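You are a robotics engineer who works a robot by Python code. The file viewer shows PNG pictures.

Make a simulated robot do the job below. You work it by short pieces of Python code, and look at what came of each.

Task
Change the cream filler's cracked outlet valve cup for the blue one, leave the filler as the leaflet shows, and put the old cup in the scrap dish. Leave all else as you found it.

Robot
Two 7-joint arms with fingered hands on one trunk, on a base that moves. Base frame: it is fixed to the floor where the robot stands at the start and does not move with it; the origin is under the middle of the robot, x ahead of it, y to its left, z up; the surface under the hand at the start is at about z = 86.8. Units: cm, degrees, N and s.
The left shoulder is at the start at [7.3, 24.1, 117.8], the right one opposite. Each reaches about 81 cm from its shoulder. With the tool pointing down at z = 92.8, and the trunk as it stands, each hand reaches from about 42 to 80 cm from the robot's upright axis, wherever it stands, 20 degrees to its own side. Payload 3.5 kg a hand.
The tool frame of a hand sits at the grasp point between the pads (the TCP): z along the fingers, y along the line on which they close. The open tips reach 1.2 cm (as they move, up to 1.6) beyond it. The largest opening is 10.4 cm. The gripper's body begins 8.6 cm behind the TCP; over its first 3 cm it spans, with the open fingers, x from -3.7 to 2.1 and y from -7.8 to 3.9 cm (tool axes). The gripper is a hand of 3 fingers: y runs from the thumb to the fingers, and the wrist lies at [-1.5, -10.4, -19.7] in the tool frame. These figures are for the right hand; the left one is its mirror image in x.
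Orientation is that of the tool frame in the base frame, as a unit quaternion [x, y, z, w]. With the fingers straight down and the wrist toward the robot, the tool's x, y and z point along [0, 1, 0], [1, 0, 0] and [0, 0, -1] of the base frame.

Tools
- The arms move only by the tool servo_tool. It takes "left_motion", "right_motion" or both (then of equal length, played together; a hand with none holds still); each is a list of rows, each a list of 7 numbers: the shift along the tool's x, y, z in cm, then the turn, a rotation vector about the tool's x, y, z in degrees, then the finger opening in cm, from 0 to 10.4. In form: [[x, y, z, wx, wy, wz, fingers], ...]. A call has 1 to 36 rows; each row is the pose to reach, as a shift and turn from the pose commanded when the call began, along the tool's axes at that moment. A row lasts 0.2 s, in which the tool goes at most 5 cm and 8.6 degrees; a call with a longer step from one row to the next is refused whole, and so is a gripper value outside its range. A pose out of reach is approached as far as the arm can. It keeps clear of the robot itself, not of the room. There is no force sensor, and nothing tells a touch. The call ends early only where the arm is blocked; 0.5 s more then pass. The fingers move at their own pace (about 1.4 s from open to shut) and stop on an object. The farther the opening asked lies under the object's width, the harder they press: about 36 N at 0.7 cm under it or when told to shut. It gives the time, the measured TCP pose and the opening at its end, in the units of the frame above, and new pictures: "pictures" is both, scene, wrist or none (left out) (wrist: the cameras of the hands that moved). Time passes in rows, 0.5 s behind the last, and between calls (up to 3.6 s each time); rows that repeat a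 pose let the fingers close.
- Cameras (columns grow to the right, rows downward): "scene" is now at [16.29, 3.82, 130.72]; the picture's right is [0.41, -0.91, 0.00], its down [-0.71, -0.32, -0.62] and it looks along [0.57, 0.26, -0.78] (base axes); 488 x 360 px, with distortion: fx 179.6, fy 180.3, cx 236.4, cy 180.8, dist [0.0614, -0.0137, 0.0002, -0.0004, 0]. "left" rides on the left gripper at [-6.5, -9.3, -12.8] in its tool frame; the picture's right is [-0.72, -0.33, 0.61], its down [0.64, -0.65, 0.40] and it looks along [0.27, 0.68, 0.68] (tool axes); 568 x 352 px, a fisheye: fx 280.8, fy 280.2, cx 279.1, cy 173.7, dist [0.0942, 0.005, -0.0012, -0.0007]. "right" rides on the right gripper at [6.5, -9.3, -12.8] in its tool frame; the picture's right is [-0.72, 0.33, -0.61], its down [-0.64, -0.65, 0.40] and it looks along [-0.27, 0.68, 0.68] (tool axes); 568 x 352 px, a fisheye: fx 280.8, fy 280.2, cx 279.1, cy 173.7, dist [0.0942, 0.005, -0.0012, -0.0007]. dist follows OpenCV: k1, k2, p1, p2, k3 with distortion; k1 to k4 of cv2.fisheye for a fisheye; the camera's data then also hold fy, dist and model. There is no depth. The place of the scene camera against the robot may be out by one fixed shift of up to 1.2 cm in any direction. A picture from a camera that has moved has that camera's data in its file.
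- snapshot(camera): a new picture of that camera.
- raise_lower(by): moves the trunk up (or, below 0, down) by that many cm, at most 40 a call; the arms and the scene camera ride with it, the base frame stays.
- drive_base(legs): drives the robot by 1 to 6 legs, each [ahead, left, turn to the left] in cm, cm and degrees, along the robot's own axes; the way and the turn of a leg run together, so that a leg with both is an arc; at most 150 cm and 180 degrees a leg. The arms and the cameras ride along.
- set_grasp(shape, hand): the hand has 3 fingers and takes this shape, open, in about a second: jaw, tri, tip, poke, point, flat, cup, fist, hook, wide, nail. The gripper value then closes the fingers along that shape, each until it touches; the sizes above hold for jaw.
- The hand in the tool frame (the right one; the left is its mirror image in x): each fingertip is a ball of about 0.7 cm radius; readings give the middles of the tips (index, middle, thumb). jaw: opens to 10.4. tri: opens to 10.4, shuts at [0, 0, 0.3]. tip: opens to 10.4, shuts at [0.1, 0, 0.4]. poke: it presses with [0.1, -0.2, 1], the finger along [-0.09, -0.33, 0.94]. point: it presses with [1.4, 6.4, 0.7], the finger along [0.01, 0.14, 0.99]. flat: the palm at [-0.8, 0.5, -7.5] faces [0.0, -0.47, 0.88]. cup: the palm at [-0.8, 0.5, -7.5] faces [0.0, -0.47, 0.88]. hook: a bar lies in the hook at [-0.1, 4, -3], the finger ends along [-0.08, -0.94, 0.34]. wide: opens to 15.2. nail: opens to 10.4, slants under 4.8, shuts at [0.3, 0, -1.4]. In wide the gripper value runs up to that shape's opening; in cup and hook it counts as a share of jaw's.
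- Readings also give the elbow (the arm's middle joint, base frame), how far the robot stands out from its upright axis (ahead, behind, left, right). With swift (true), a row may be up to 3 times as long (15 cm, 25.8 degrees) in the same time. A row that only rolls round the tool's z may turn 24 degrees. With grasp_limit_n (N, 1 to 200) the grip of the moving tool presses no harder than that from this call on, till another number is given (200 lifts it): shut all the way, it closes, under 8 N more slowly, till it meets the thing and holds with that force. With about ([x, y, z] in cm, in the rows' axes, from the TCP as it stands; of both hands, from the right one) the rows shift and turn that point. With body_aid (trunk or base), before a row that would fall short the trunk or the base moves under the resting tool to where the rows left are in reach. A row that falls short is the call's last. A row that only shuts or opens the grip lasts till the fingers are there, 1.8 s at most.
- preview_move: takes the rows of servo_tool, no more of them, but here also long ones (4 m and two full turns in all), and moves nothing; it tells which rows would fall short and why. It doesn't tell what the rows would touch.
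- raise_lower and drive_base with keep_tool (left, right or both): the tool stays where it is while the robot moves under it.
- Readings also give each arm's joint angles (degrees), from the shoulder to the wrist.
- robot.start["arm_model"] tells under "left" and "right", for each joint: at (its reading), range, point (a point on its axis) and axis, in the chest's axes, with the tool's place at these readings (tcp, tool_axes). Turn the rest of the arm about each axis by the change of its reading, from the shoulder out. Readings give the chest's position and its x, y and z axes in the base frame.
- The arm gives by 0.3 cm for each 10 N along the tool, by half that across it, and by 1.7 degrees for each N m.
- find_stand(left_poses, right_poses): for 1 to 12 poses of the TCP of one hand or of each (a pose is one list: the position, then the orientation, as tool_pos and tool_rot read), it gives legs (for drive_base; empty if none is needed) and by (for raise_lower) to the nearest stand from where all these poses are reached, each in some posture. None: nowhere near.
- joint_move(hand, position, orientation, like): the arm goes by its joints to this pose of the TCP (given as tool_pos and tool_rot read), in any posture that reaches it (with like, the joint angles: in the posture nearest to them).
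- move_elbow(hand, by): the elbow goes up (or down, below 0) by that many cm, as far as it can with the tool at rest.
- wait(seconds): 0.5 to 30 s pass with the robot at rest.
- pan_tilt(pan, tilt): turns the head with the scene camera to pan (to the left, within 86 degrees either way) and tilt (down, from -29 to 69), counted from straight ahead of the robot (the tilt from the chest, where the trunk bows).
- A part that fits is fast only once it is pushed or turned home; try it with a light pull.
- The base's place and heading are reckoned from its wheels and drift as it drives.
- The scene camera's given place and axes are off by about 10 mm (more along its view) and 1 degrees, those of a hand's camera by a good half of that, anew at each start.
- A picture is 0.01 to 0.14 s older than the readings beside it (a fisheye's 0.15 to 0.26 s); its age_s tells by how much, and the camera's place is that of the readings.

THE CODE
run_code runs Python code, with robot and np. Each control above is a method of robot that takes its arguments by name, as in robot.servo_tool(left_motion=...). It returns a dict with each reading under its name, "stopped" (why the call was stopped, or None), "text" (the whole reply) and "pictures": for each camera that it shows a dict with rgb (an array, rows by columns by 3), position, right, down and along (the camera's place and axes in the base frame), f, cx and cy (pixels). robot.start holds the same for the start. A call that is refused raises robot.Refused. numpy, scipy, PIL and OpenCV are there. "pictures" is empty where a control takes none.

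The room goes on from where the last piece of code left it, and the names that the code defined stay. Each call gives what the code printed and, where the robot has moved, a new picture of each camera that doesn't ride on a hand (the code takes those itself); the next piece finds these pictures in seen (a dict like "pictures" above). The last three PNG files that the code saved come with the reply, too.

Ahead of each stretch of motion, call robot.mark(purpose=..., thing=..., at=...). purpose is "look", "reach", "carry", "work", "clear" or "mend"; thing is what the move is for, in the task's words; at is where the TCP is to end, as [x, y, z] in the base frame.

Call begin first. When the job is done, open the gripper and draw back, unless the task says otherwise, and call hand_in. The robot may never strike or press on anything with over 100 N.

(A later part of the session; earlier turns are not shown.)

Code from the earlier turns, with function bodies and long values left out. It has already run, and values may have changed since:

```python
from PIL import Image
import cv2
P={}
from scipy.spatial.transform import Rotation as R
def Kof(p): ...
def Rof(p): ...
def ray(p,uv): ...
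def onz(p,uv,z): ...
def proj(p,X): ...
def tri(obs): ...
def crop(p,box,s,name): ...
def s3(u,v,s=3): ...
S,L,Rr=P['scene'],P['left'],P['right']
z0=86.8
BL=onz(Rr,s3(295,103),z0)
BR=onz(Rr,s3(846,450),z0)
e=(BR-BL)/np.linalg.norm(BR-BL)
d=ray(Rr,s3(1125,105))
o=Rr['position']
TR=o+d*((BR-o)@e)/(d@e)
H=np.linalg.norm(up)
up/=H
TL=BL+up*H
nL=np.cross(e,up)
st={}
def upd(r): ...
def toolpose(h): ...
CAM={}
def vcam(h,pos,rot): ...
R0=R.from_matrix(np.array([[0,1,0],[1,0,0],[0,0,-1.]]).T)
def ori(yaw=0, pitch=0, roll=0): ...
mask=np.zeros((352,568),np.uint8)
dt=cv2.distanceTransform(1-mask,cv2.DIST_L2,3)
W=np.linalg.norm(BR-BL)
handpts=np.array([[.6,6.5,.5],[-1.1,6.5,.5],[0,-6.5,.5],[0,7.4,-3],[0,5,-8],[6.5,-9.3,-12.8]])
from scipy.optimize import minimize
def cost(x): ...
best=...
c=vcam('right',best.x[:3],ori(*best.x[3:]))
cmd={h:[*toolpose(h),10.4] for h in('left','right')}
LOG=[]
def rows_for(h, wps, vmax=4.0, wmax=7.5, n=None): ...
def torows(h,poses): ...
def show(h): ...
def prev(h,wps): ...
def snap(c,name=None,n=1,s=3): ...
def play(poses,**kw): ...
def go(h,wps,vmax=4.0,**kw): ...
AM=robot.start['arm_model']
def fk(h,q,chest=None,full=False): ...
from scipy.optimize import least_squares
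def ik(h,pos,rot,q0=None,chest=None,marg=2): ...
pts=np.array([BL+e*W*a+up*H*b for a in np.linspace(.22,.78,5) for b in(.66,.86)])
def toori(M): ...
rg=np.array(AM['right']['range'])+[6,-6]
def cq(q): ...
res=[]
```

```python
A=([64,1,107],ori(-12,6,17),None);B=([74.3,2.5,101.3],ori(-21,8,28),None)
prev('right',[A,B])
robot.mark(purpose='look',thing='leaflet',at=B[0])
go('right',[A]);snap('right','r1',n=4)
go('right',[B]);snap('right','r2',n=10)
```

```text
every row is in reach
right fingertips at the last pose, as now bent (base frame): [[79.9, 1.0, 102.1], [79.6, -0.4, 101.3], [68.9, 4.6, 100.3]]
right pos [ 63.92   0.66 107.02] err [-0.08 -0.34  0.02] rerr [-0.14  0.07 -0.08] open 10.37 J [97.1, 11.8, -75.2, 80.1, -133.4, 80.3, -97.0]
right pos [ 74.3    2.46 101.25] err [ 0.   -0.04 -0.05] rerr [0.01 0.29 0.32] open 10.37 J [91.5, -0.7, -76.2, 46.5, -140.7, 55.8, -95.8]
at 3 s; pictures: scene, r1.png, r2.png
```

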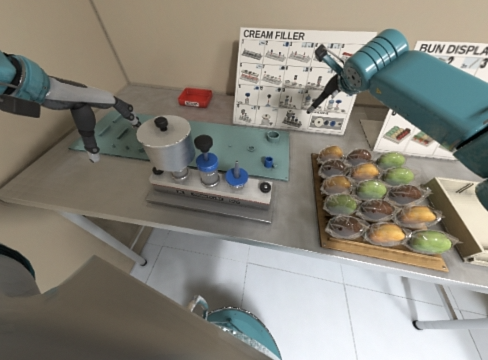

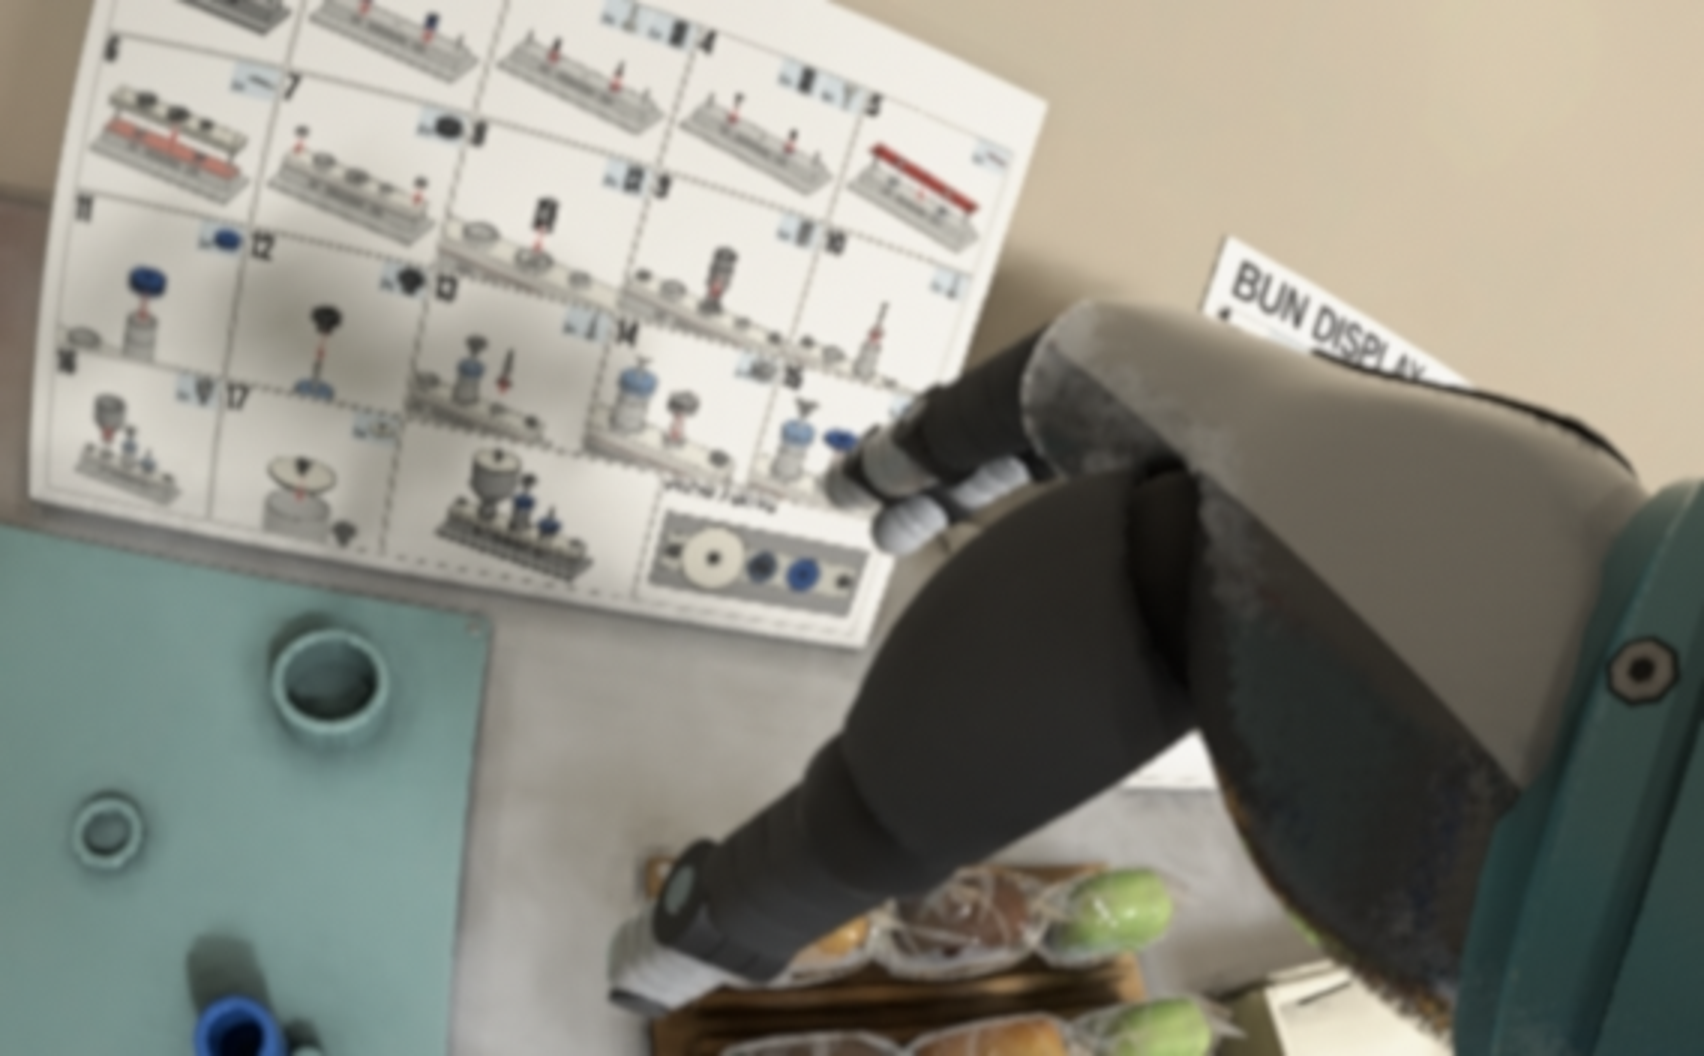

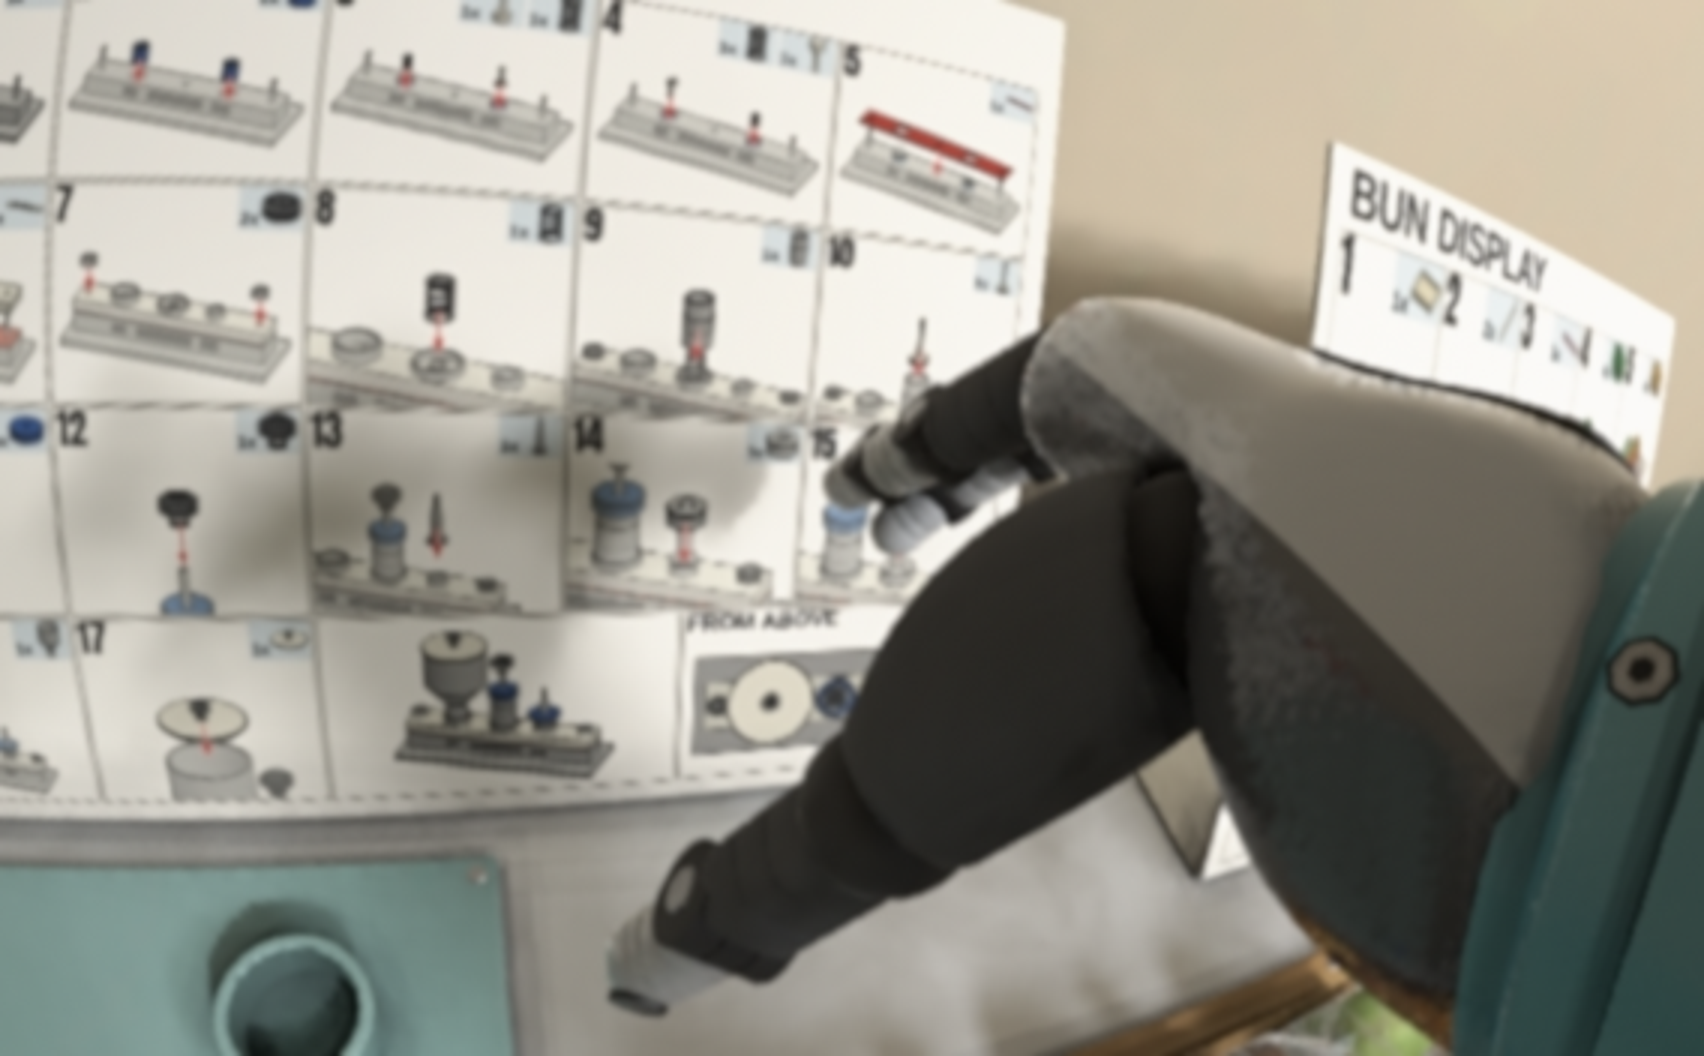

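```python
def deconv(rgb,sig=1.1,k=.004):
    im=cv2.copyMakeBorder(rgb.astype(float),20,20,20,20,cv2.BORDER_REFLECT)
    fy=np.fft.fftfreq(im.shape[0])[:,None];fx=np.fft.fftfreq(im.shape[1])[None]
    Hh=np.exp(-2*np.pi**2*sig**2*(fx**2+fy**2));G=Hh/(Hh**2+k)*(1+k)
    o=np.real(np.fft.ifft2(np.fft.fft2(im,axes=(0,1))*G[...,None],axes=(0,1)))
    return np.clip(o[20:-20,20:-20],0,255).astype(np.uint8)
p=snap('right','r2',n=25,s=0)
D=deconv(p['rgb'],1.05,.003)
crop(D,(100,0,290,75),9,'a.png')
crop(D,(0,0,190,140),8,'b.png')
crop(D,(170,0,360,140),8,'c.png')
```

```text
at 3 s; pictures: a.png, b.png, c.png
```

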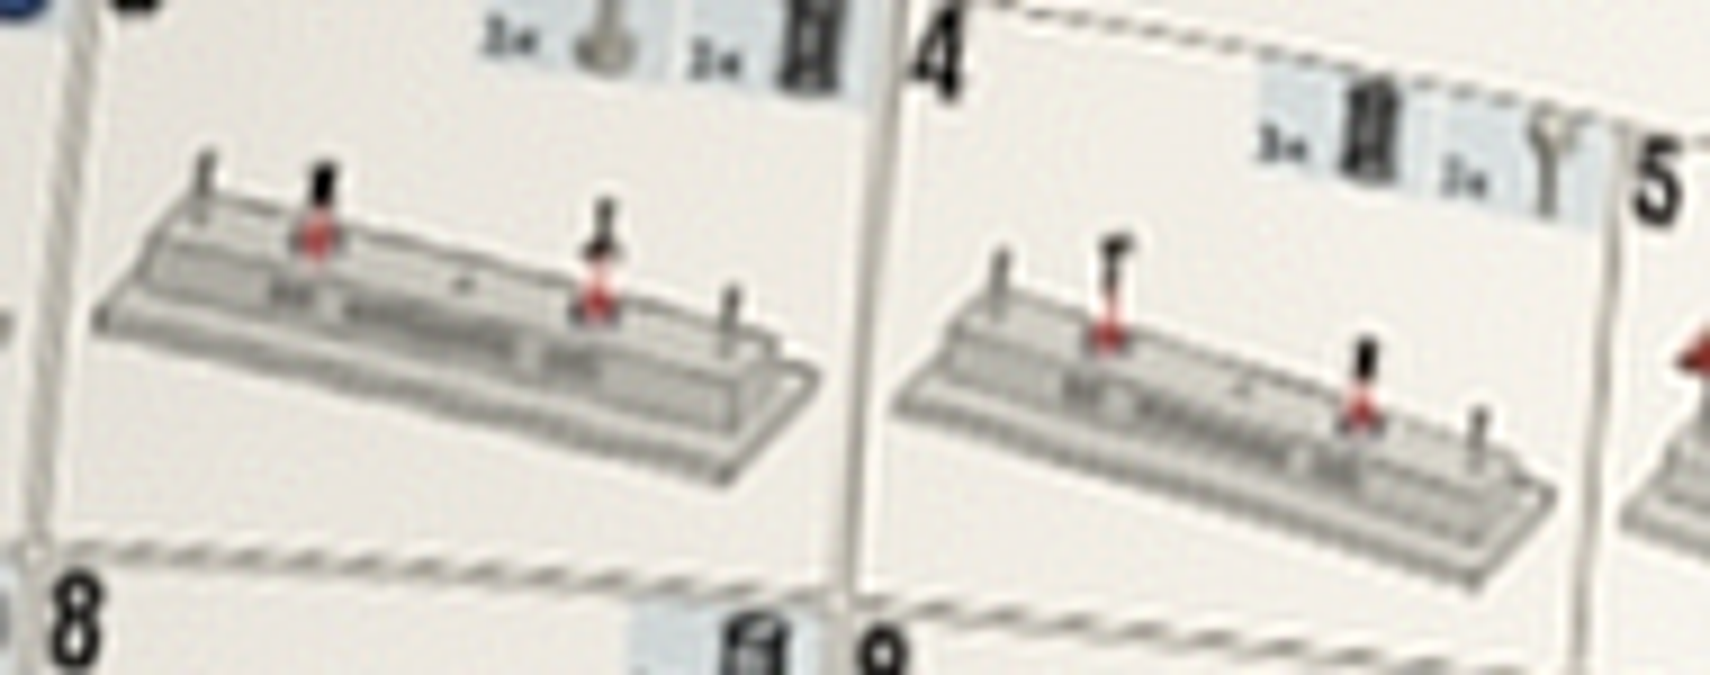

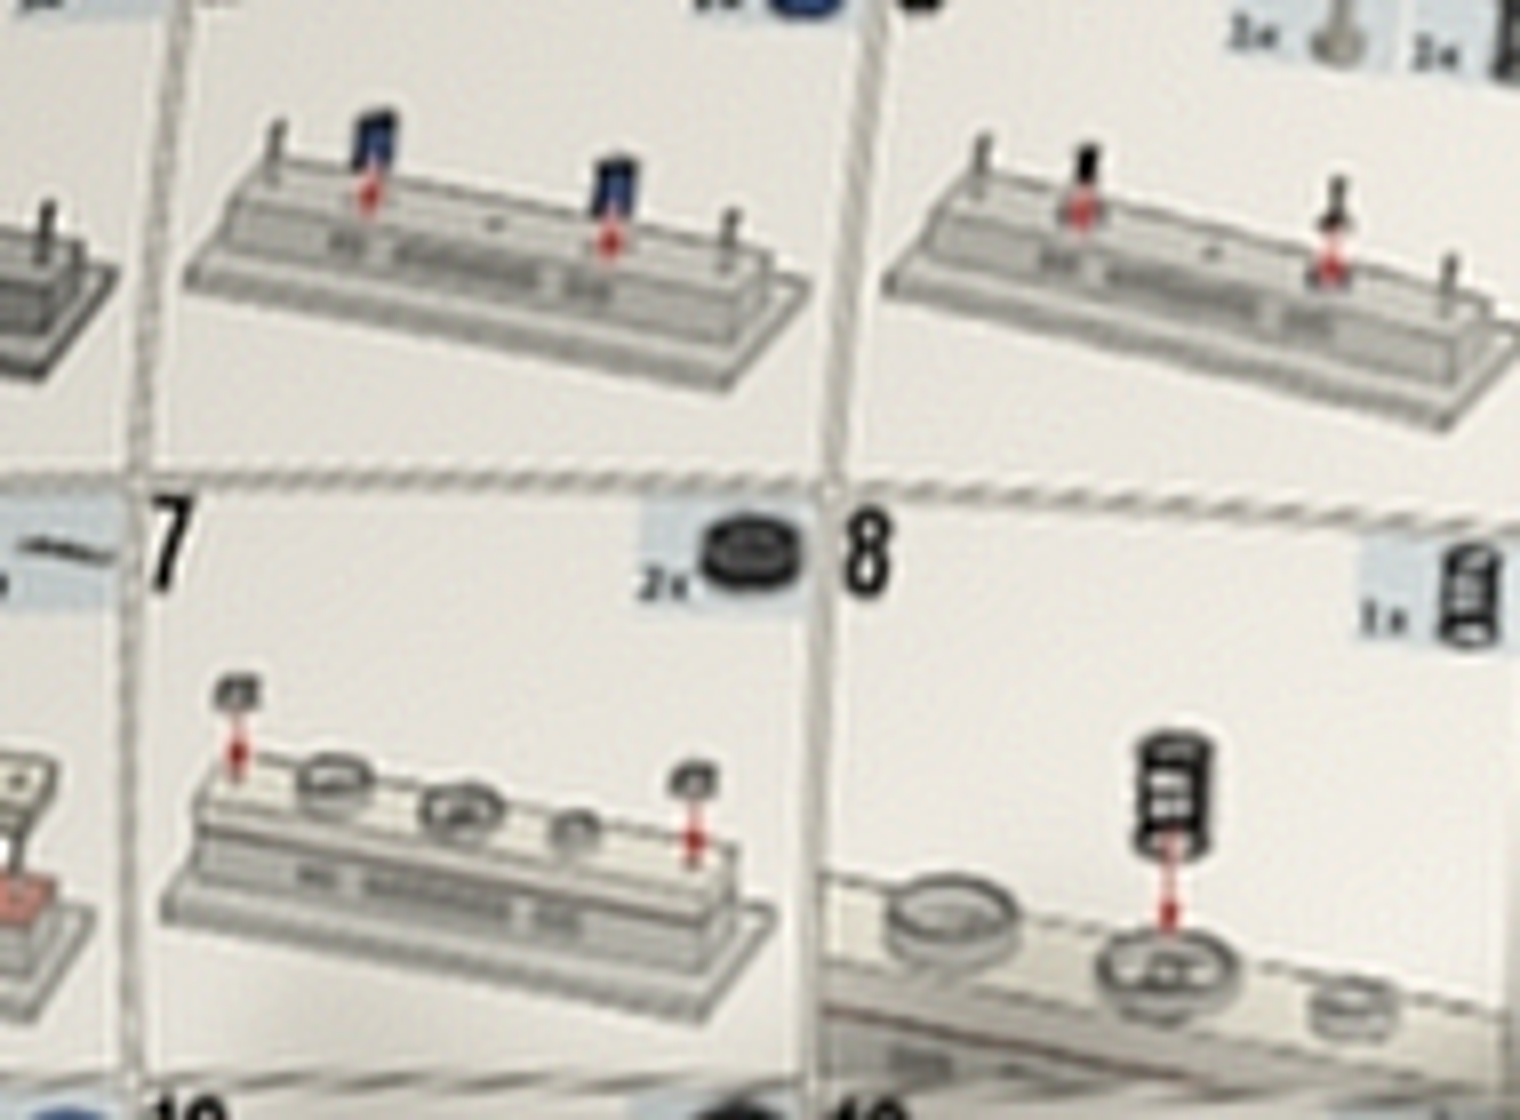

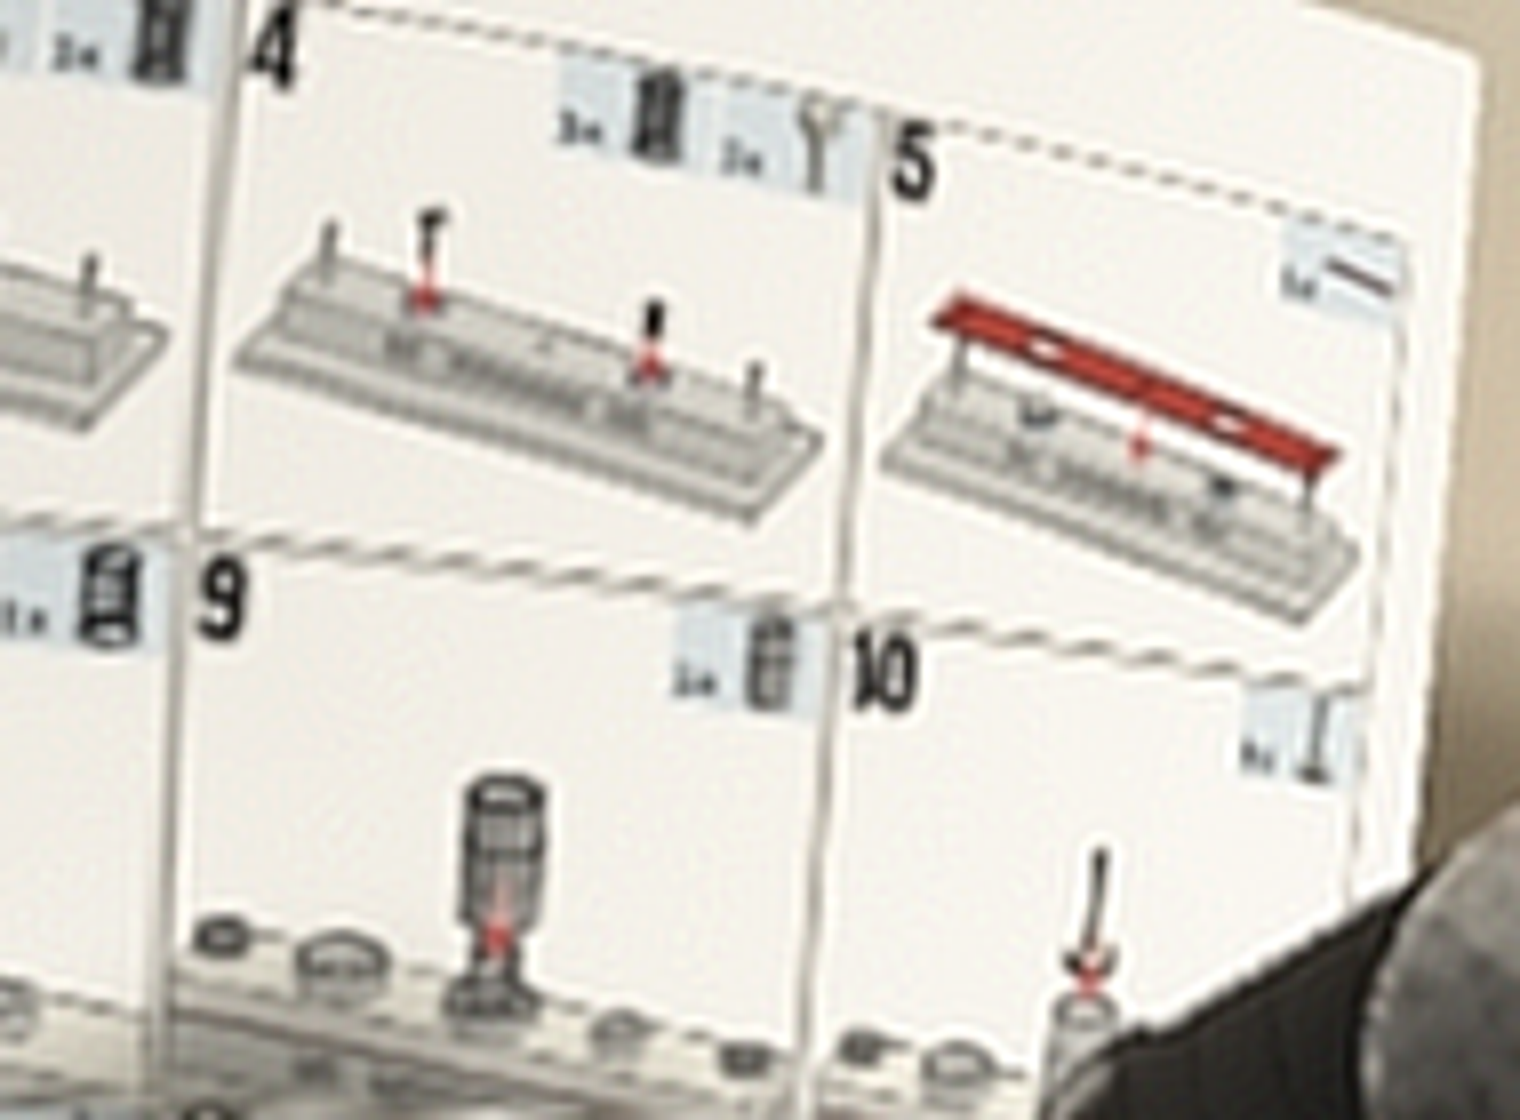

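```python
r=robot.snapshot(camera='right');print(r.keys());print(r['text'])
snap('scene','s1',n=25,s=0);snap('left','l0',n=15,s=0)
P['r0']=P['right'];P['s0']=P['scene']
CORR={c:np.zeros(6) for c in('scene','left','right')}
PC={}
def cc(p,corr=None,extra=None):
    if isinstance(p,str):
        if extra is None: extra=PC.get(p)
        p=P[p]
    x=(CORR if corr is None else corr)[p['cam']]
    if extra is not None: x=x+extra
    q=dict(p);M=Rof(p);U,_,Vt=np.linalg.svd(M);M=U@Vt
    q['position']=np.array(p['position'])+M@x[:3];M=M@cv2.Rodrigues(np.radians(x[3:6]))[0]
    q['right'],q['down'],q['along']=M.T;return q
def rect(p,O,a,b,w,h,s,img=None):
    # picture of the plane O + x*a + y*b, s px per cm
    xs,ys=np.meshgrid((np.arange(int(w*s)))/s,(np.arange(int(h*s)))/s)
    X=O+xs[...,None]*a+ys[...,None]*b;u=proj(p,X.reshape(-1,3)).reshape(*xs.shape,2).astype(np.float32)
    return cv2.remap(p['rgb'] if img is None else img,u[...,0],u[...,1],cv2.INTER_CUBIC),u
O=BL+up*(H+1)-e
ims={k:rect(cc(k),O,e,-up,W+2,H+2,15) for k in['r0','r1','r2','s1','l0']}
Image.fromarray(np.vstack([np.hstack([ims['r0'][0],ims['r1'][0]]),np.hstack([ims['r2'][0],ims['s1'][0]])])).save('a.png')
crop(P['s1'],(50,75,300,235),7,'b.png')
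```

```text
dict_keys(['stopped', 'text', 'taken', 'pictures'])
taken
at 3 s; pictures: a.png, b.png
```

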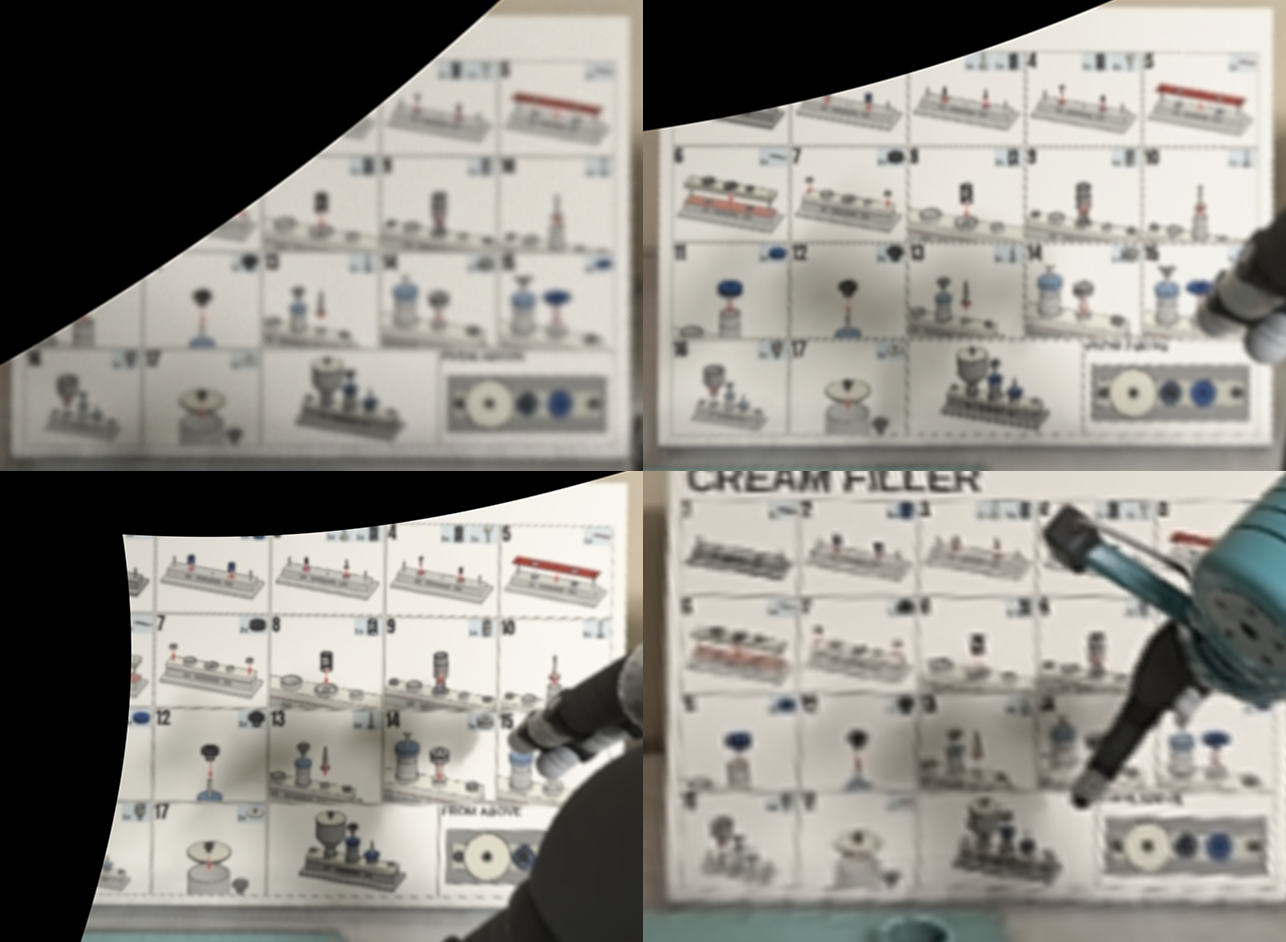

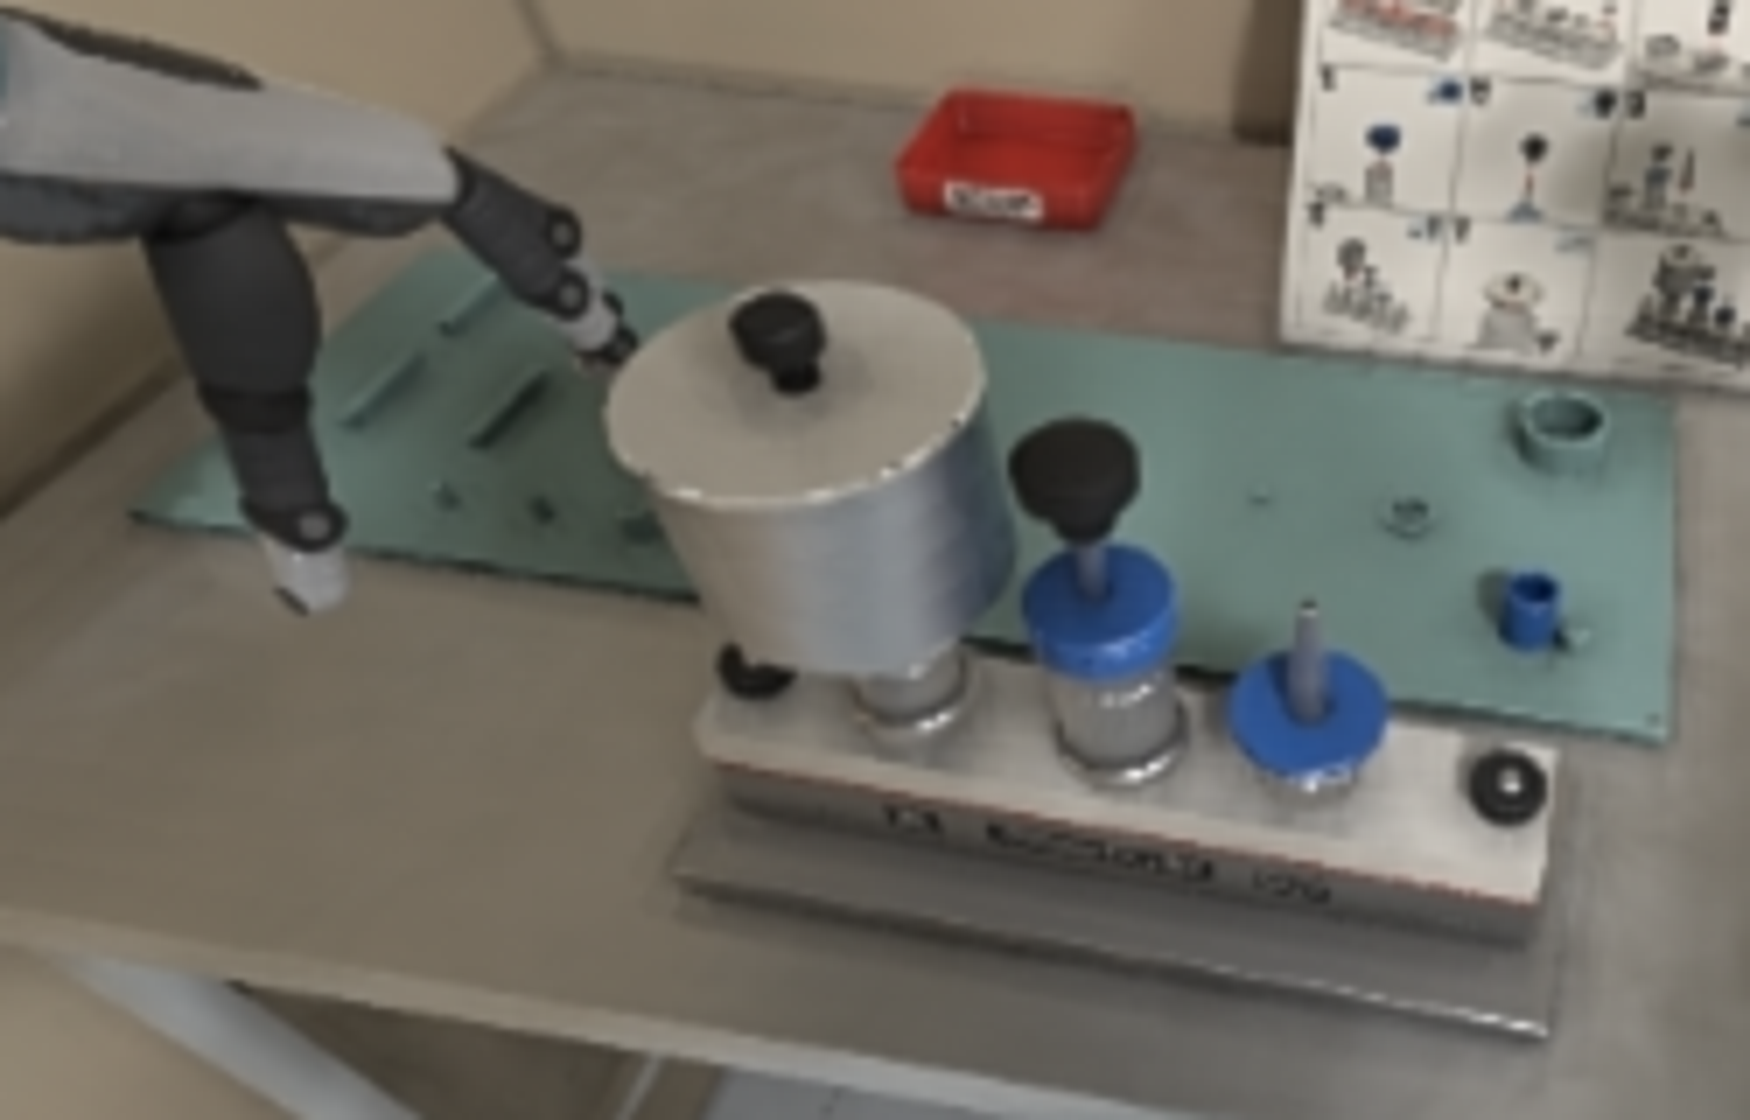

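```python
OBS={};ZC={};WT={}
def add(n,pic,uv,s=3,off=(0,0),sig=.6):
    u=s3(uv[0],uv[1],s) if s else uv
    OBS.setdefault(n,{})[pic]=(u[0]+off[0],u[1]+off[1],sig)
ims['s0']=rect(cc('s0'),O,e,-up,W+2,H+2,15)
def gray(a): return cv2.cvtColor(a,cv2.COLOR_RGB2GRAY).astype(np.float32)
def subpk(m):
    _,v,_,(x,y)=cv2.minMaxLoc(m)
    if not(0<x<m.shape[1]-1 and 0<y<m.shape[0]-1): return None,0
    dx=.5*(m[y,x-1]-m[y,x+1])/(m[y,x-1]-2*m[y,x]+m[y,x+1]);dy=.5*(m[y-1,x]-m[y+1,x])/(m[y-1,x]-2*m[y,x]+m[y+1,x])
    return np.array([x+dx,y+dy]),v
def samp(u,xy): return np.array([cv2.getRectSubPix(np.ascontiguousarray(u[...,i]),(1,1),(float(xy[0]),float(xy[1])))[0,0] for i in(0,1)])
ref=cv2.GaussianBlur(gray(ims['r1'][0]),(0,0),1.)
feat=[(85,200),(205,205),(323,197),(440,200),(557,200),(87,295),(205,292),(310,297),(415,290),(72,385),(205,392),(340,385),(490,392),(555,392),(255,255),(372,160),(490,160),(140,350),(440,110),(555,100),(325,110),(135,255)]
for i,(x,y) in enumerate(feat):
    T=ref[y-22:y+23,x-22:x+23];add(f'lf{i}','r1',samp(ims['r1'][1],(x,y)),s=0,sig=.3)
    for k in['r0','r2','s0','s1']:
        g=gray(ims[k][0]);x0=max(0,x-48);y0=max(0,y-52);win=g[y0:y+53,x0:x+49]
        pk,v=subpk(cv2.matchTemplate(win,T,cv2.TM_CCOEFF_NORMED))
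        if v>.85:
            xy=pk+[x0+22,y0+22];add(f'lf{i}',k,samp(ims[k][1],xy),s=0,sig=.3)
    print(i,list(OBS[f'lf{i}']))
add('matstudFR','r1',(475,628));add('matstudFR','r2',(477,876))
add('matstudNR','r0',(424,637));add('matstudNR','s1',(1652,718),7,(50,75))
add('bigring','r0',(482,296));add('bigring','r1',(330,681));add('bigring','r2',(294,1010),sig=1.5);add('bigring','s1',(1564,418),7,(50,75))
add('smallring','r0',(296,328));add('smallring','r1',(108,832));add('smallring','s1',(1409,511),7,(50,75))
add('cuptop','r0',(355,470));add('cuptop','r1',(237,1036),sig=1.2);add('cuptop','s1',(1533,589),7,(50,75))
add('pegR','r0',(387,521));add('pegR','s1',(1576,635),7,(50,75))
add('pinR','r0',(168,250));add('pinR','s1',(1258,491),7,(50,75))
add('studR','r0',(181,752));add('studR','s1',(1510,781),7,(50,75))
add('plNR','r0',(190,862));add('plNR','s1',(1541,897),7,(50,75))
add('plFR','r0',(263,708));add('plFR','s1',(1557,747),7,(50,75))
add('baseNR','r0',(188,961));add('baseNR','s1',(1545,1030),7,(50,75))
add('baseNL','l0',(1268,851));add('baseNL','s1',(672,872),7,(50,75))
add('matNR','r0',(431,658));add('matNR','s1',(1668,740),7,(50,75))
add('matFR','r0',(592,318));add('matFR','r1',(491,617));add('matFR','r2',(501,857));add('matFR','s1',(1677,397),7,(50,75))
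add('lidknob','l0',(1016,12),sig=2);add('lidknob','s1',(777,318),7,(50,75),sig=1)
add('sockL','l0',(773,747));add('pegL','l0',(935,566));add('pinL','l0',(1019,458))
add('sockL','s1',(640,523),7,(50,75),sig=1)
add('rail2n','l0',(555,930));add('rail2n','s1',(476,440),7,(50,75),sig=1)
add('dishFR','l0',(709,323),sig=1.5);add('dishFR','s1',(1107,188),7,(50,75),sig=1.2)
add('dishBR','l0',(646,272),sig=1.5);add('dishBR','s1',(1136,103),7,(50,75),sig=1.2)
add('leafBL','l0',(848,160),sig=30);
del OBS['leafBL']
for n in('sockL','rail2n'):print(n,onz(cc('l0'),OBS[n]['l0'][:2],87.5),onz(cc('s1'),OBS[n]['s1'][:2],87.5))
PT={}
from scipy.sparse import lil_matrix
def BA(verbose=True,psig=(.06,.12)):
    names=[n for n in OBS if len(OBS[n])>=2];pics=sorted({k for n in names for k in OBS[n]});cams=['scene','left','right']
    X0=np.array([PT[n] if n in PT else tri([(cc(k),v[:2]) for k,v in OBS[n].items()])[0] for n in names])
    x0=np.r_[np.concatenate([CORR[c] for c in cams]),np.concatenate([PC.get(k,np.zeros(6)) for k in pics]),X0.ravel()]
    no=18+6*len(pics)
    idx={k:[i for i,n in enumerate(names) if k in OBS[n]] for k in pics};ob={k:np.array([OBS[names[i]][k] for i in idx[k]]) for k in pics}
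    def f(x,det=False):
        co={c:x[6*i:6*i+6] for i,c in enumerate(cams)};X=x[no:].reshape(-1,3);out=[];D={}
        for j,k in enumerate(pics):
            ex=x[18+6*j:24+6*j];d=proj(cc(k,co,ex),X[idx[k]]).reshape(-1,2)-ob[k][:,:2];D[k]=d
            w=d/ob[k][:,2:];w=w/(1+(w**2).sum(1,keepdims=True)/9)**.25
            out+=[w.ravel(),ex/np.repeat(psig,3)]
        if det: return D
        out+=[co['scene']/[.9,.9,1.3,.7,.7,.7],co['left']/[.4,.4,.5,.45,.45,.45],co['right']/[.4,.4,.5,.45,.45,.45]]
        out.append([(X[names.index(n)][2]-z)/s for n,(z,s) in ZC.items() if n in names])
        for g in EXTRA: out.append(np.atleast_1d(g({n:X[i] for i,n in enumerate(names)})))
        return np.concatenate(out)
    s=least_squares(f,x0,max_nfev=25);x=s.x
    for i,c in enumerate(cams):CORR[c]=x[6*i:6*i+6]
    for j,k in enumerate(pics):PC[k]=x[18+6*j:24+6*j]
    for i,n in enumerate(names):PT[n]=x[no+3*i:no+3*i+3]
    C=np.sqrt(np.diag(np.linalg.inv(s.jac.T@s.jac)))
    print('cost',s.cost,len(s.fun));print(CORR,C[:18])
    D=f(x,True)
    for k in pics:
        print(k,'rms %.2f'%np.sqrt((D[k]**2).mean()),PC[k],[(names[i],d.round(1).tolist()) for i,d,o in zip(idx[k],D[k],ob[k]) if np.abs(d).max()>2.5*o[2]])
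    if verbose:
        for i,n in enumerate(names):
            if not n.startswith(('lf','a_')):print(n,PT[n],C[no+3*i:no+3*i+3])
EXTRA=[lambda X:np.array([X['matNR'][2]-X['matFR'][2],X['matstudNR'][2]-X['matstudFR'][2],X['baseNR'][2]-X['baseNL'][2],X['plNR'][2]-X['plFR'][2]])/.05]
ZC['matNR']=(87.2,.4)
del OBS['sockL']['s1'],OBS['rail2n']['s1']
BA()
```

```text
0 ['r1', 's0', 's1']
1 ['r1', 'r2', 's0', 's1']
2 ['r1', 'r0', 'r2', 's0', 's1']
3 ['r1', 'r0', 'r2', 's0', 's1']
4 ['r1', 'r0']
5 ['r1', 's0', 's1']
6 ['r1', 'r0', 'r2', 's0', 's1']
7 ['r1', 'r0', 'r2', 's0', 's1']
8 ['r1', 'r0', 'r2', 's0', 's1']
9 ['r1', 'r0', 's0', 's1']
10 ['r1', 'r0', 'r2', 's0', 's1']
11 ['r1', 'r0', 'r2', 's0', 's1']
12 ['r1', 'r0', 'r2', 's0', 's1']
13 ['r1', 'r0', 's0', 's1']
14 ['r1', 'r0', 'r2', 's0', 's1']
15 ['r1', 'r0', 'r2', 's0', 's1']
16 ['r1', 'r0', 'r2', 's0']
17 ['r1', 'r0', 'r2', 's0', 's1']
18 ['r1', 'r0', 'r2', 's0']
19 ['r1', 'r0', 'r2', 's0']
20 ['r1', 'r2', 's0', 's1']
21 ['r1', 's0', 's1']
sockL [45.06 53.16 87.5 ] [46.54 54.13 87.5 ]
rail2n [44.18 71.08 87.5 ] [47.98 66.15 87.5 ]
cost 39.91592500473219 327
{'scene': array([-0.34,  1.22,  0.11, -0.12, -0.02,  0.11]), 'left': array([-0.24,  0.09, -0.31,  0.14, -0.47, -0.  ]), 'right': array([ 0.64,  0.09, -0.05,  0.05,  0.44,  0.04])} [0.36 0.36 0.35 0.33 0.28 0.28 0.32 0.32 0.39 0.42 0.38 0.43 0.26 0.21 0.33 0.25 0.27 0.29]
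l0 rms 0.66 [-0.01  0.   -0.    0.01 -0.03 -0.  ] []
r0 rms 0.36 [ 0.04  0.01 -0.01  0.02  0.03  0.17] [('matFR', [1.9, -1.7])]
r1 rms 0.23 [-0.05 -0.03  0.08 -0.07 -0.04  0.18] []
r2 rms 0.18 [ 0.02  0.03 -0.07  0.06  0.04 -0.35] []
s0 rms 0.07 [-0.    0.   -0.    0.   -0.    0.01] []
s1 rms 0.45 [-0.    0.    0.   -0.01 -0.   -0.01] [('plFR', [-0.5, 1.7])]
matstudFR [75.67  9.82 87.12] [0.41 0.27 0.49]
matstudNR [53.59  4.51 87.12] [0.37 0.27 0.49]
bigring [69.95 14.   88.52] [0.37 0.28 0.38]
smallring [61.33 19.06 87.47] [0.36 0.29 0.4 ]
cuptop [56.46 11.34 89.73] [0.35 0.27 0.39]
pegR [56.69  9.14 87.5 ] [0.47 0.28 0.67]
pinR [59.89 26.64 87.17] [0.54 0.47 0.71]
studR [42.49  8.24 94.1 ] [0.32 0.26 0.45]
plNR [40.07  6.05 92.02] [0.32 0.27 0.46]
plFR [45.71  7.35 92.03] [0.33 0.26 0.46]
baseNR [37.35  4.32 87.56] [0.33 0.28 0.45]
baseNL [29.79 37.64 87.56] [0.37 0.4  0.45]
matNR [53.15  3.67 86.7 ] [0.32 0.27 0.3 ]
matFR [76.69  9.29 86.69] [0.36 0.27 0.3 ]
lidknob [ 37.69  30.02 109.39] [0.45 0.35 0.33]
dishFR [83.59 49.33 85.23] [2.54 1.23 1.48]
dishBR [90.94 50.9  88.59] [2.73 1.32 1.33]
at 3 s; pictures: none, as the robot has not moved
```

```python
ax=(PT['baseNL']-PT['baseNR']);ax[2]=0;ax/=np.linalg.norm(ax);fw=np.array([ax[1],-ax[0],0]);print(ax,fw,np.degrees(np.arctan2(fw[1],fw[0])))
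def onplane(p,uv,O,n):
    d=ray(p,uv);o=p['position'];return o+d*((O-o)@n)/(d@n)
def sp(u,v,s=7,off=(50,75)): a=s3(u,v,s);return (a[0]+off[0],a[1]+off[1])
SR=PT['studR'].copy()
for n,k,uv in[('studL','l0',s3(1124,612)),('nozzle tip','s1',sp(1309,606)),('disc','s1',sp(1308,712)),('pump knob','s1',sp(1074,462)),('cap','s1',sp(1098,592)),('lid knob','s1',sp(777,318)),('lid','s1',sp(797,388)),('lid','l0',s3(1058,100))]:
    X=onplane(cc(k),uv,SR,fw);print(n,X,(X-SR)@ax)
lid=[(835,240),(870,315),(950,350),(1060,340),(1160,300),(1260,230),(1330,140),(1368,40),(850,155)]
def circfit(X):
    A=np.c_[2*X[:,:2],np.ones(len(X))];c=np.linalg.lstsq(A,(X[:,:2]**2).sum(1),rcond=None)[0];r=np.sqrt(c[2]+c[0]**2+c[1]**2)
    return c[:2],r,np.std(np.linalg.norm(X[:,:2]-c[:2],axis=1))
for z in(106,106.5,107,107.5): print(z,circfit(onz(cc('l0'),[s3(*u) for u in lid],z)),circfit(onz(cc('s1'),[sp(*u) for u in[(605,415),(640,485),(740,507),(880,480),(965,420),(987,365),(940,300),(840,280),(680,320)]],z)))
for h,pos,yaws in[('right',[42.5,8.2,92.7],range(-30,200,20)),('left',[36.1,36.6,92.7],range(40,-200,-20)),('left',[37.7,30,104.5],range(20,-160,-20)),('left',[70,14,99.5],range(20,-120,-20)),('right',[70,14,99.5],range(0,120,20))]:
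    q=None;print(h,pos)
    for y in yaws:
        q,er=ik(h,np.array(pos),ori(y),q);print('  ',y,'%.2f'%er,q.round(0))
for pit in(0,30,45):
    print(pit,robot.find_stand(left_poses=[[83,54,91,*ori(20,pit).as_quat()]])['text'])
```

```text
[-0.22  0.98  0.  ] [0.98 0.22 0.  ] 12.790131221094349
studL [36.12 36.3  94.61] 28.77378768805798
nozzle tip [ 40.89  15.32 101.37] 7.256240482897506
disc [40.88 15.36 96.16] 7.295455971340457
pump knob [ 39.33  22.17 105.88] 14.280342252024512
cap [ 39.33  22.18 100.58] 14.292136912073031
lid knob [ 37.58  29.9  109.46] 22.207869693117733
lid [ 37.53  30.12 107.17] 22.43139655482968
lid [ 37.48  30.32 107.66] 22.643154686106254
106 (array([39.74, 29.61]), np.float64(6.191505900704061), np.float64(0.09485592680300378)) (array([38.89, 31.54]), np.float64(5.616842696929454), np.float64(0.07381664883284662))
106.5 (array([38.99, 29.84]), np.float64(5.8896863358670055), np.float64(0.09023195082542625)) (array([38.39, 30.95]), np.float64(5.498866906328803), np.float64(0.07226620884790891))
107 (array([38.25, 30.06]), np.float64(5.587866771030247), np.float64(0.08560797484784884)) (array([37.9 , 30.37]), np.float64(5.380891115730007), np.float64(0.07071576886315717))
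107.5 (array([37.5 , 30.28]), np.float64(5.286047206193436), np.float64(0.08098399887027158)) (array([37.4 , 29.79]), np.float64(5.262915325131517), np.float64(0.06916532887840429))
right [42.5, 8.2, 92.7]
   -30 0.00 [  90.  -11.  -93.   92. -127.  113.  -53.]
   -10 0.00 [  93.   -4.  -95.  101. -130.  102.  -66.]
   10 0.00 [  95.    2.  -97.  108. -133.   89.  -81.]
   30 0.00 [  96.    9.  -98.  111. -132.   74. -100.]
   50 0.00 [  97.   14.  -99.  110. -125.   59. -122.]
   70 0.00 [  96.   16.  -98.  105. -110.   48. -154.]
   90 2.19 [ 117.    9. -121.  104.  -90.   21. -170.]
   110 0.00 [ 129.   -9. -145.   85. -160.  -36. -100.]
   130 1.48 [ 126.  -11. -145.   78. -162.  -49. -114.]
   150 3.92 [ 126.  -13. -145.   76. -162.  -56. -128.]
   170 6.66 [ 129.  -15. -145.   77. -162.  -60. -142.]
   190 9.25 [ 138.  -21. -145.   84. -162.  -57. -156.]
left [36.1, 36.6, 92.7]
   40 1.93 [  12.   57.   -2.  142.   34. -113.   74.]
   20 1.80 [ -6.  58.  17. 142.  43. -94.  51.]
   0 0.47 [-16.  53.  30. 142.  52. -83.  27.]
   -20 0.00 [-18.  53.  34. 137.  66. -78.   3.]
   -40 0.00 [-14.  56.  33. 129.  81. -79. -21.]
   -60 0.00 [ -8.  60.  27. 120.  93. -83. -42.]
   -80 0.00 [  4.  63.  15. 113. 101. -91. -60.]
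   -100 0.00 [  20.   61.    2.  106.  103. -103.  -75.]
   -120 0.00 [  32.   60.  -12.  101.  104. -113.  -89.]
   -140 0.00 [  51.   65.  -39.   99.  109. -113. -106.]
   -160 0.00 [  73.   66.  -68.   99.  110. -113. -123.]
   -180 0.00 [  90.   64.  -89.  102.  109. -113. -138.]
left [37.7, 30, 104.5]
   20 1.88 [  67.   67.  -34.  142.   69. -113.   77.]
   0 1.35 [ 67.  83. -38. 142.  77. -86.  56.]
   -20 0.00 [ 66.  93. -42. 142.  84. -66.  33.]
   -40 0.00 [ 66.  94. -44. 134. 100. -61.   3.]
   -60 0.00 [ 66.  89. -43. 126. 112. -67. -24.]
   -80 0.00 [ 67.  82. -43. 118. 119. -79. -44.]
   -100 0.00 [ 70.  73. -43. 111. 122. -93. -59.]
   -120 0.00 [  73.   65.  -45.  105.  123. -106.  -72.]
   -140 0.00 [  84.   61.  -59.  101.  126. -113.  -88.]
left [70, 14, 99.5]
   20 0.00 [ 75.  -2. -25.  57.  -0. -91.  38.]
   0 0.00 [ 73.   2. -23.  61.  12. -86.  19.]
   -20 0.00 [ 74.   4. -20.  58.  25. -83.  -3.]
   -40 0.00 [ 79.   4. -17.  46.  37. -82. -28.]
   -60 0.28 [ 94.   1. -12.  12.  44. -77. -60.]
   -80 2.46 [ 94.   2. -13.  11.  49. -83. -78.]
   -100 4.68 [ 95.   2. -18.  11.  54. -88. -94.]
right [70, 14, 99.5]
   0 4.01 [  98.  -21.  -90.   27. -122.   56. -123.]
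   20 3.19 [  98.  -21.  -90.   22. -108.   49. -150.]
   40 3.72 [ 100.  -18.  -99.   24.  -90.   43. -170.]
   60 6.69 [ 103.  -10. -106.   42.  -90.   35. -170.]
   80 10.32 [ 109.   -7. -119.   55.  -90.   21. -170.]
   100 8.93 [ 105.  -16. -145.   20. -162.  -50.  -93.]
0 legs: [[15.0, 15.0, 0.0], [0.0, 0.0, -30.0]]
by: 0.0
30 legs: [[22.5, 0.0, 0.0]]
by: 0.0
45 legs: [[7.5, 15.0, 0.0]]
by: -10.0
at 3 s; pictures: scene
```

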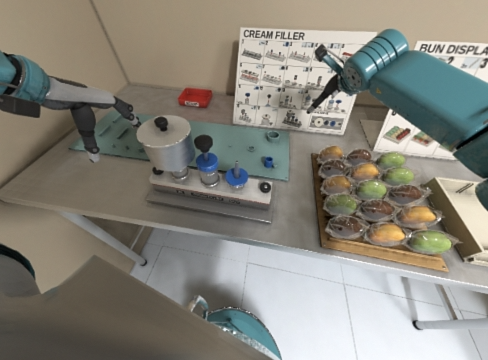

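```python
def prevl(h,wps):
    r=robot.preview_move(**{h+'_motion':torows(h,[(np.array(p,float),r,g) for p,r,g in wps])});print(r['text'])
N=[42.5,8.2,92.7]
prevl('right',[([55,4,104],ori(0,5,10),6),([42.5,8.2,99],ori(0),5)]+[(N,ori(y),4) for y in range(-20,180,15)])
prevl('right',[([55,4,104],ori(0,5,10),6),([42.5,8.2,99],ori(0),5)]+[(N,ori(y),4) for y in range(0,-100,-15)])
N=[36.1,36.4,92.7]
prevl('left',[([36,38,99],ori(-20),6)]+[(N,ori(y),4) for y in range(-10,-200,-15)])
rg=np.array(AM['right']['range'])
for y in(-10,30,60,90,120,150):
    sol=[]
    for i in range(25):
        q,er=ik('right',np.array([42.5,8.2,92.7]),ori(y),rg[:,0]+np.random.rand(7)*(rg[:,1]-rg[:,0]))
        if er<.05: sol.append(q.round(0))
    print(y);print(np.array(sorted(sol,key=lambda q:q[2]))[::2])
```

```text
right hand would fall short: row 14, 15, 16 (row 14: joint 3, 5 at its end (1 is at the shoulder); short by 0.2 cm and 16.0 degrees; another posture of the arm reaches the last pose; with body_aid the robot looks for a place from which the rows are in reach)
right fingertips at the last pose, as now bent (base frame): [[36.7, 8.0, 92.4], [36.7, 9.7, 92.3], [48.4, 7.6, 92.5]]
right hand would fall short: row 9 (row 9: joint 2, 6 at its end (1 is at the shoulder); short by 0.1 cm and 14.0 degrees; no clear posture reaches the last pose from here; it does with the base 7.1 cm ahead and 7.1 to the left; it does with the tool turned by [15.0, 0.0, 0.0] degrees about the base axes; with body_aid the robot looks for a place from which the rows are in reach)
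right fingertips at the last pose, as now bent (base frame): [[43.1, 2.3, 92.4], [41.4, 2.2, 92.3], [42.5, 14.0, 92.5]]
left hand would fall short: row 14 (row 14: joint 4 at its end (1 is at the shoulder); short by 0.2 cm and 168.0 degrees; another posture of the arm reaches the last pose; with body_aid the robot looks for a place from which the rows are in reach)
left fingertips at the last pose, as now bent (base frame): [[30.6, 38.0, 92.4], [30.2, 36.3, 92.3], [42.0, 35.4, 92.5]]
-10
[[ 134.  -21. -127.  101.  -96.   59.  -48.]
 [ 109.   -8. -109.  101. -116.   87.  -57.]
 [  92.   -4.  -94.  101.   49. -103.  113.]
 [  83.   -4.  -88.  101.   40. -110.  106.]
 [  78.   -5.  -83.  101.   34. -113.  101.]
 [  78.   -5.  -83.  101. -146.  113.  -79.]]
30
[[ 141.  -16. -137.  111. -125.   29.  -57.]
 [ 120.    0. -120.  111. -124.   52.  -81.]
 [ 116.    2. -117.  111. -125.   56.  -84.]
 [  84.    9.  -87.  111.   42.  -83.   71.]
 [  72.    8.  -76.  111.   34.  -91.   61.]
 [  62.    4.  -67.  111.   27.  -97.   51.]
 [  46.   -5.  -53.  111.   11. -103.   32.]]
60
[[ 140.  -13. -145.  108.   -7.   -8.  156.]
 [ 116.    9. -119.  108.   65.  -33.   57.]
 [  79.   15.  -80.  108. -125.   68. -148.]
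 [  32.  -21.  -29.  108.   11. -105.  -21.]]
90
[[ 132.   -6. -143.   96. -158.  -17.  -87.]
 [ 129.   -3. -139.   96.    3.   16.  109.]
 [  81.   14.  -79.   96.   81.  -62.  -12.]
 [  73.   12.  -70.   96. -105.   70.  166.]
 [  67.   10.  -62.   96.   70.  -77.  -17.]]
120
[[ 103.    6. -107.   79.  132.  -54.  -65.]
 [  89.    8.  -87.   79.  111.  -66.  -56.]
 [  85.    8.  -81.   79.  -76.   71.  126.]
 [  62.   -4.  -46.   79.   71.  -99.  -55.]
 [  56.  -10.  -36.   79.   61. -107.  -58.]
 [  53.  -16.  -28.   79. -129.  113.  117.]
 [  53.  -16.  -28.   79. -129.  113.  117.]
 [  53.  -16.  -28.   79. -129.  113.  117.]]
150
[[ 115.  -14. -137.   59.   -5.   71.   66.]
 [ 103.   -6. -111.   59.  144.  -77.  -98.]
 [  74.   -9.  -57.   59.   88. -105.  -85.]
 [  68.  -14.  -44.   59.   73. -113.  -86.]
 [  68.  -14.  -44.   59.   73. -113.  -86.]]
at 3 s; pictures: scene
```

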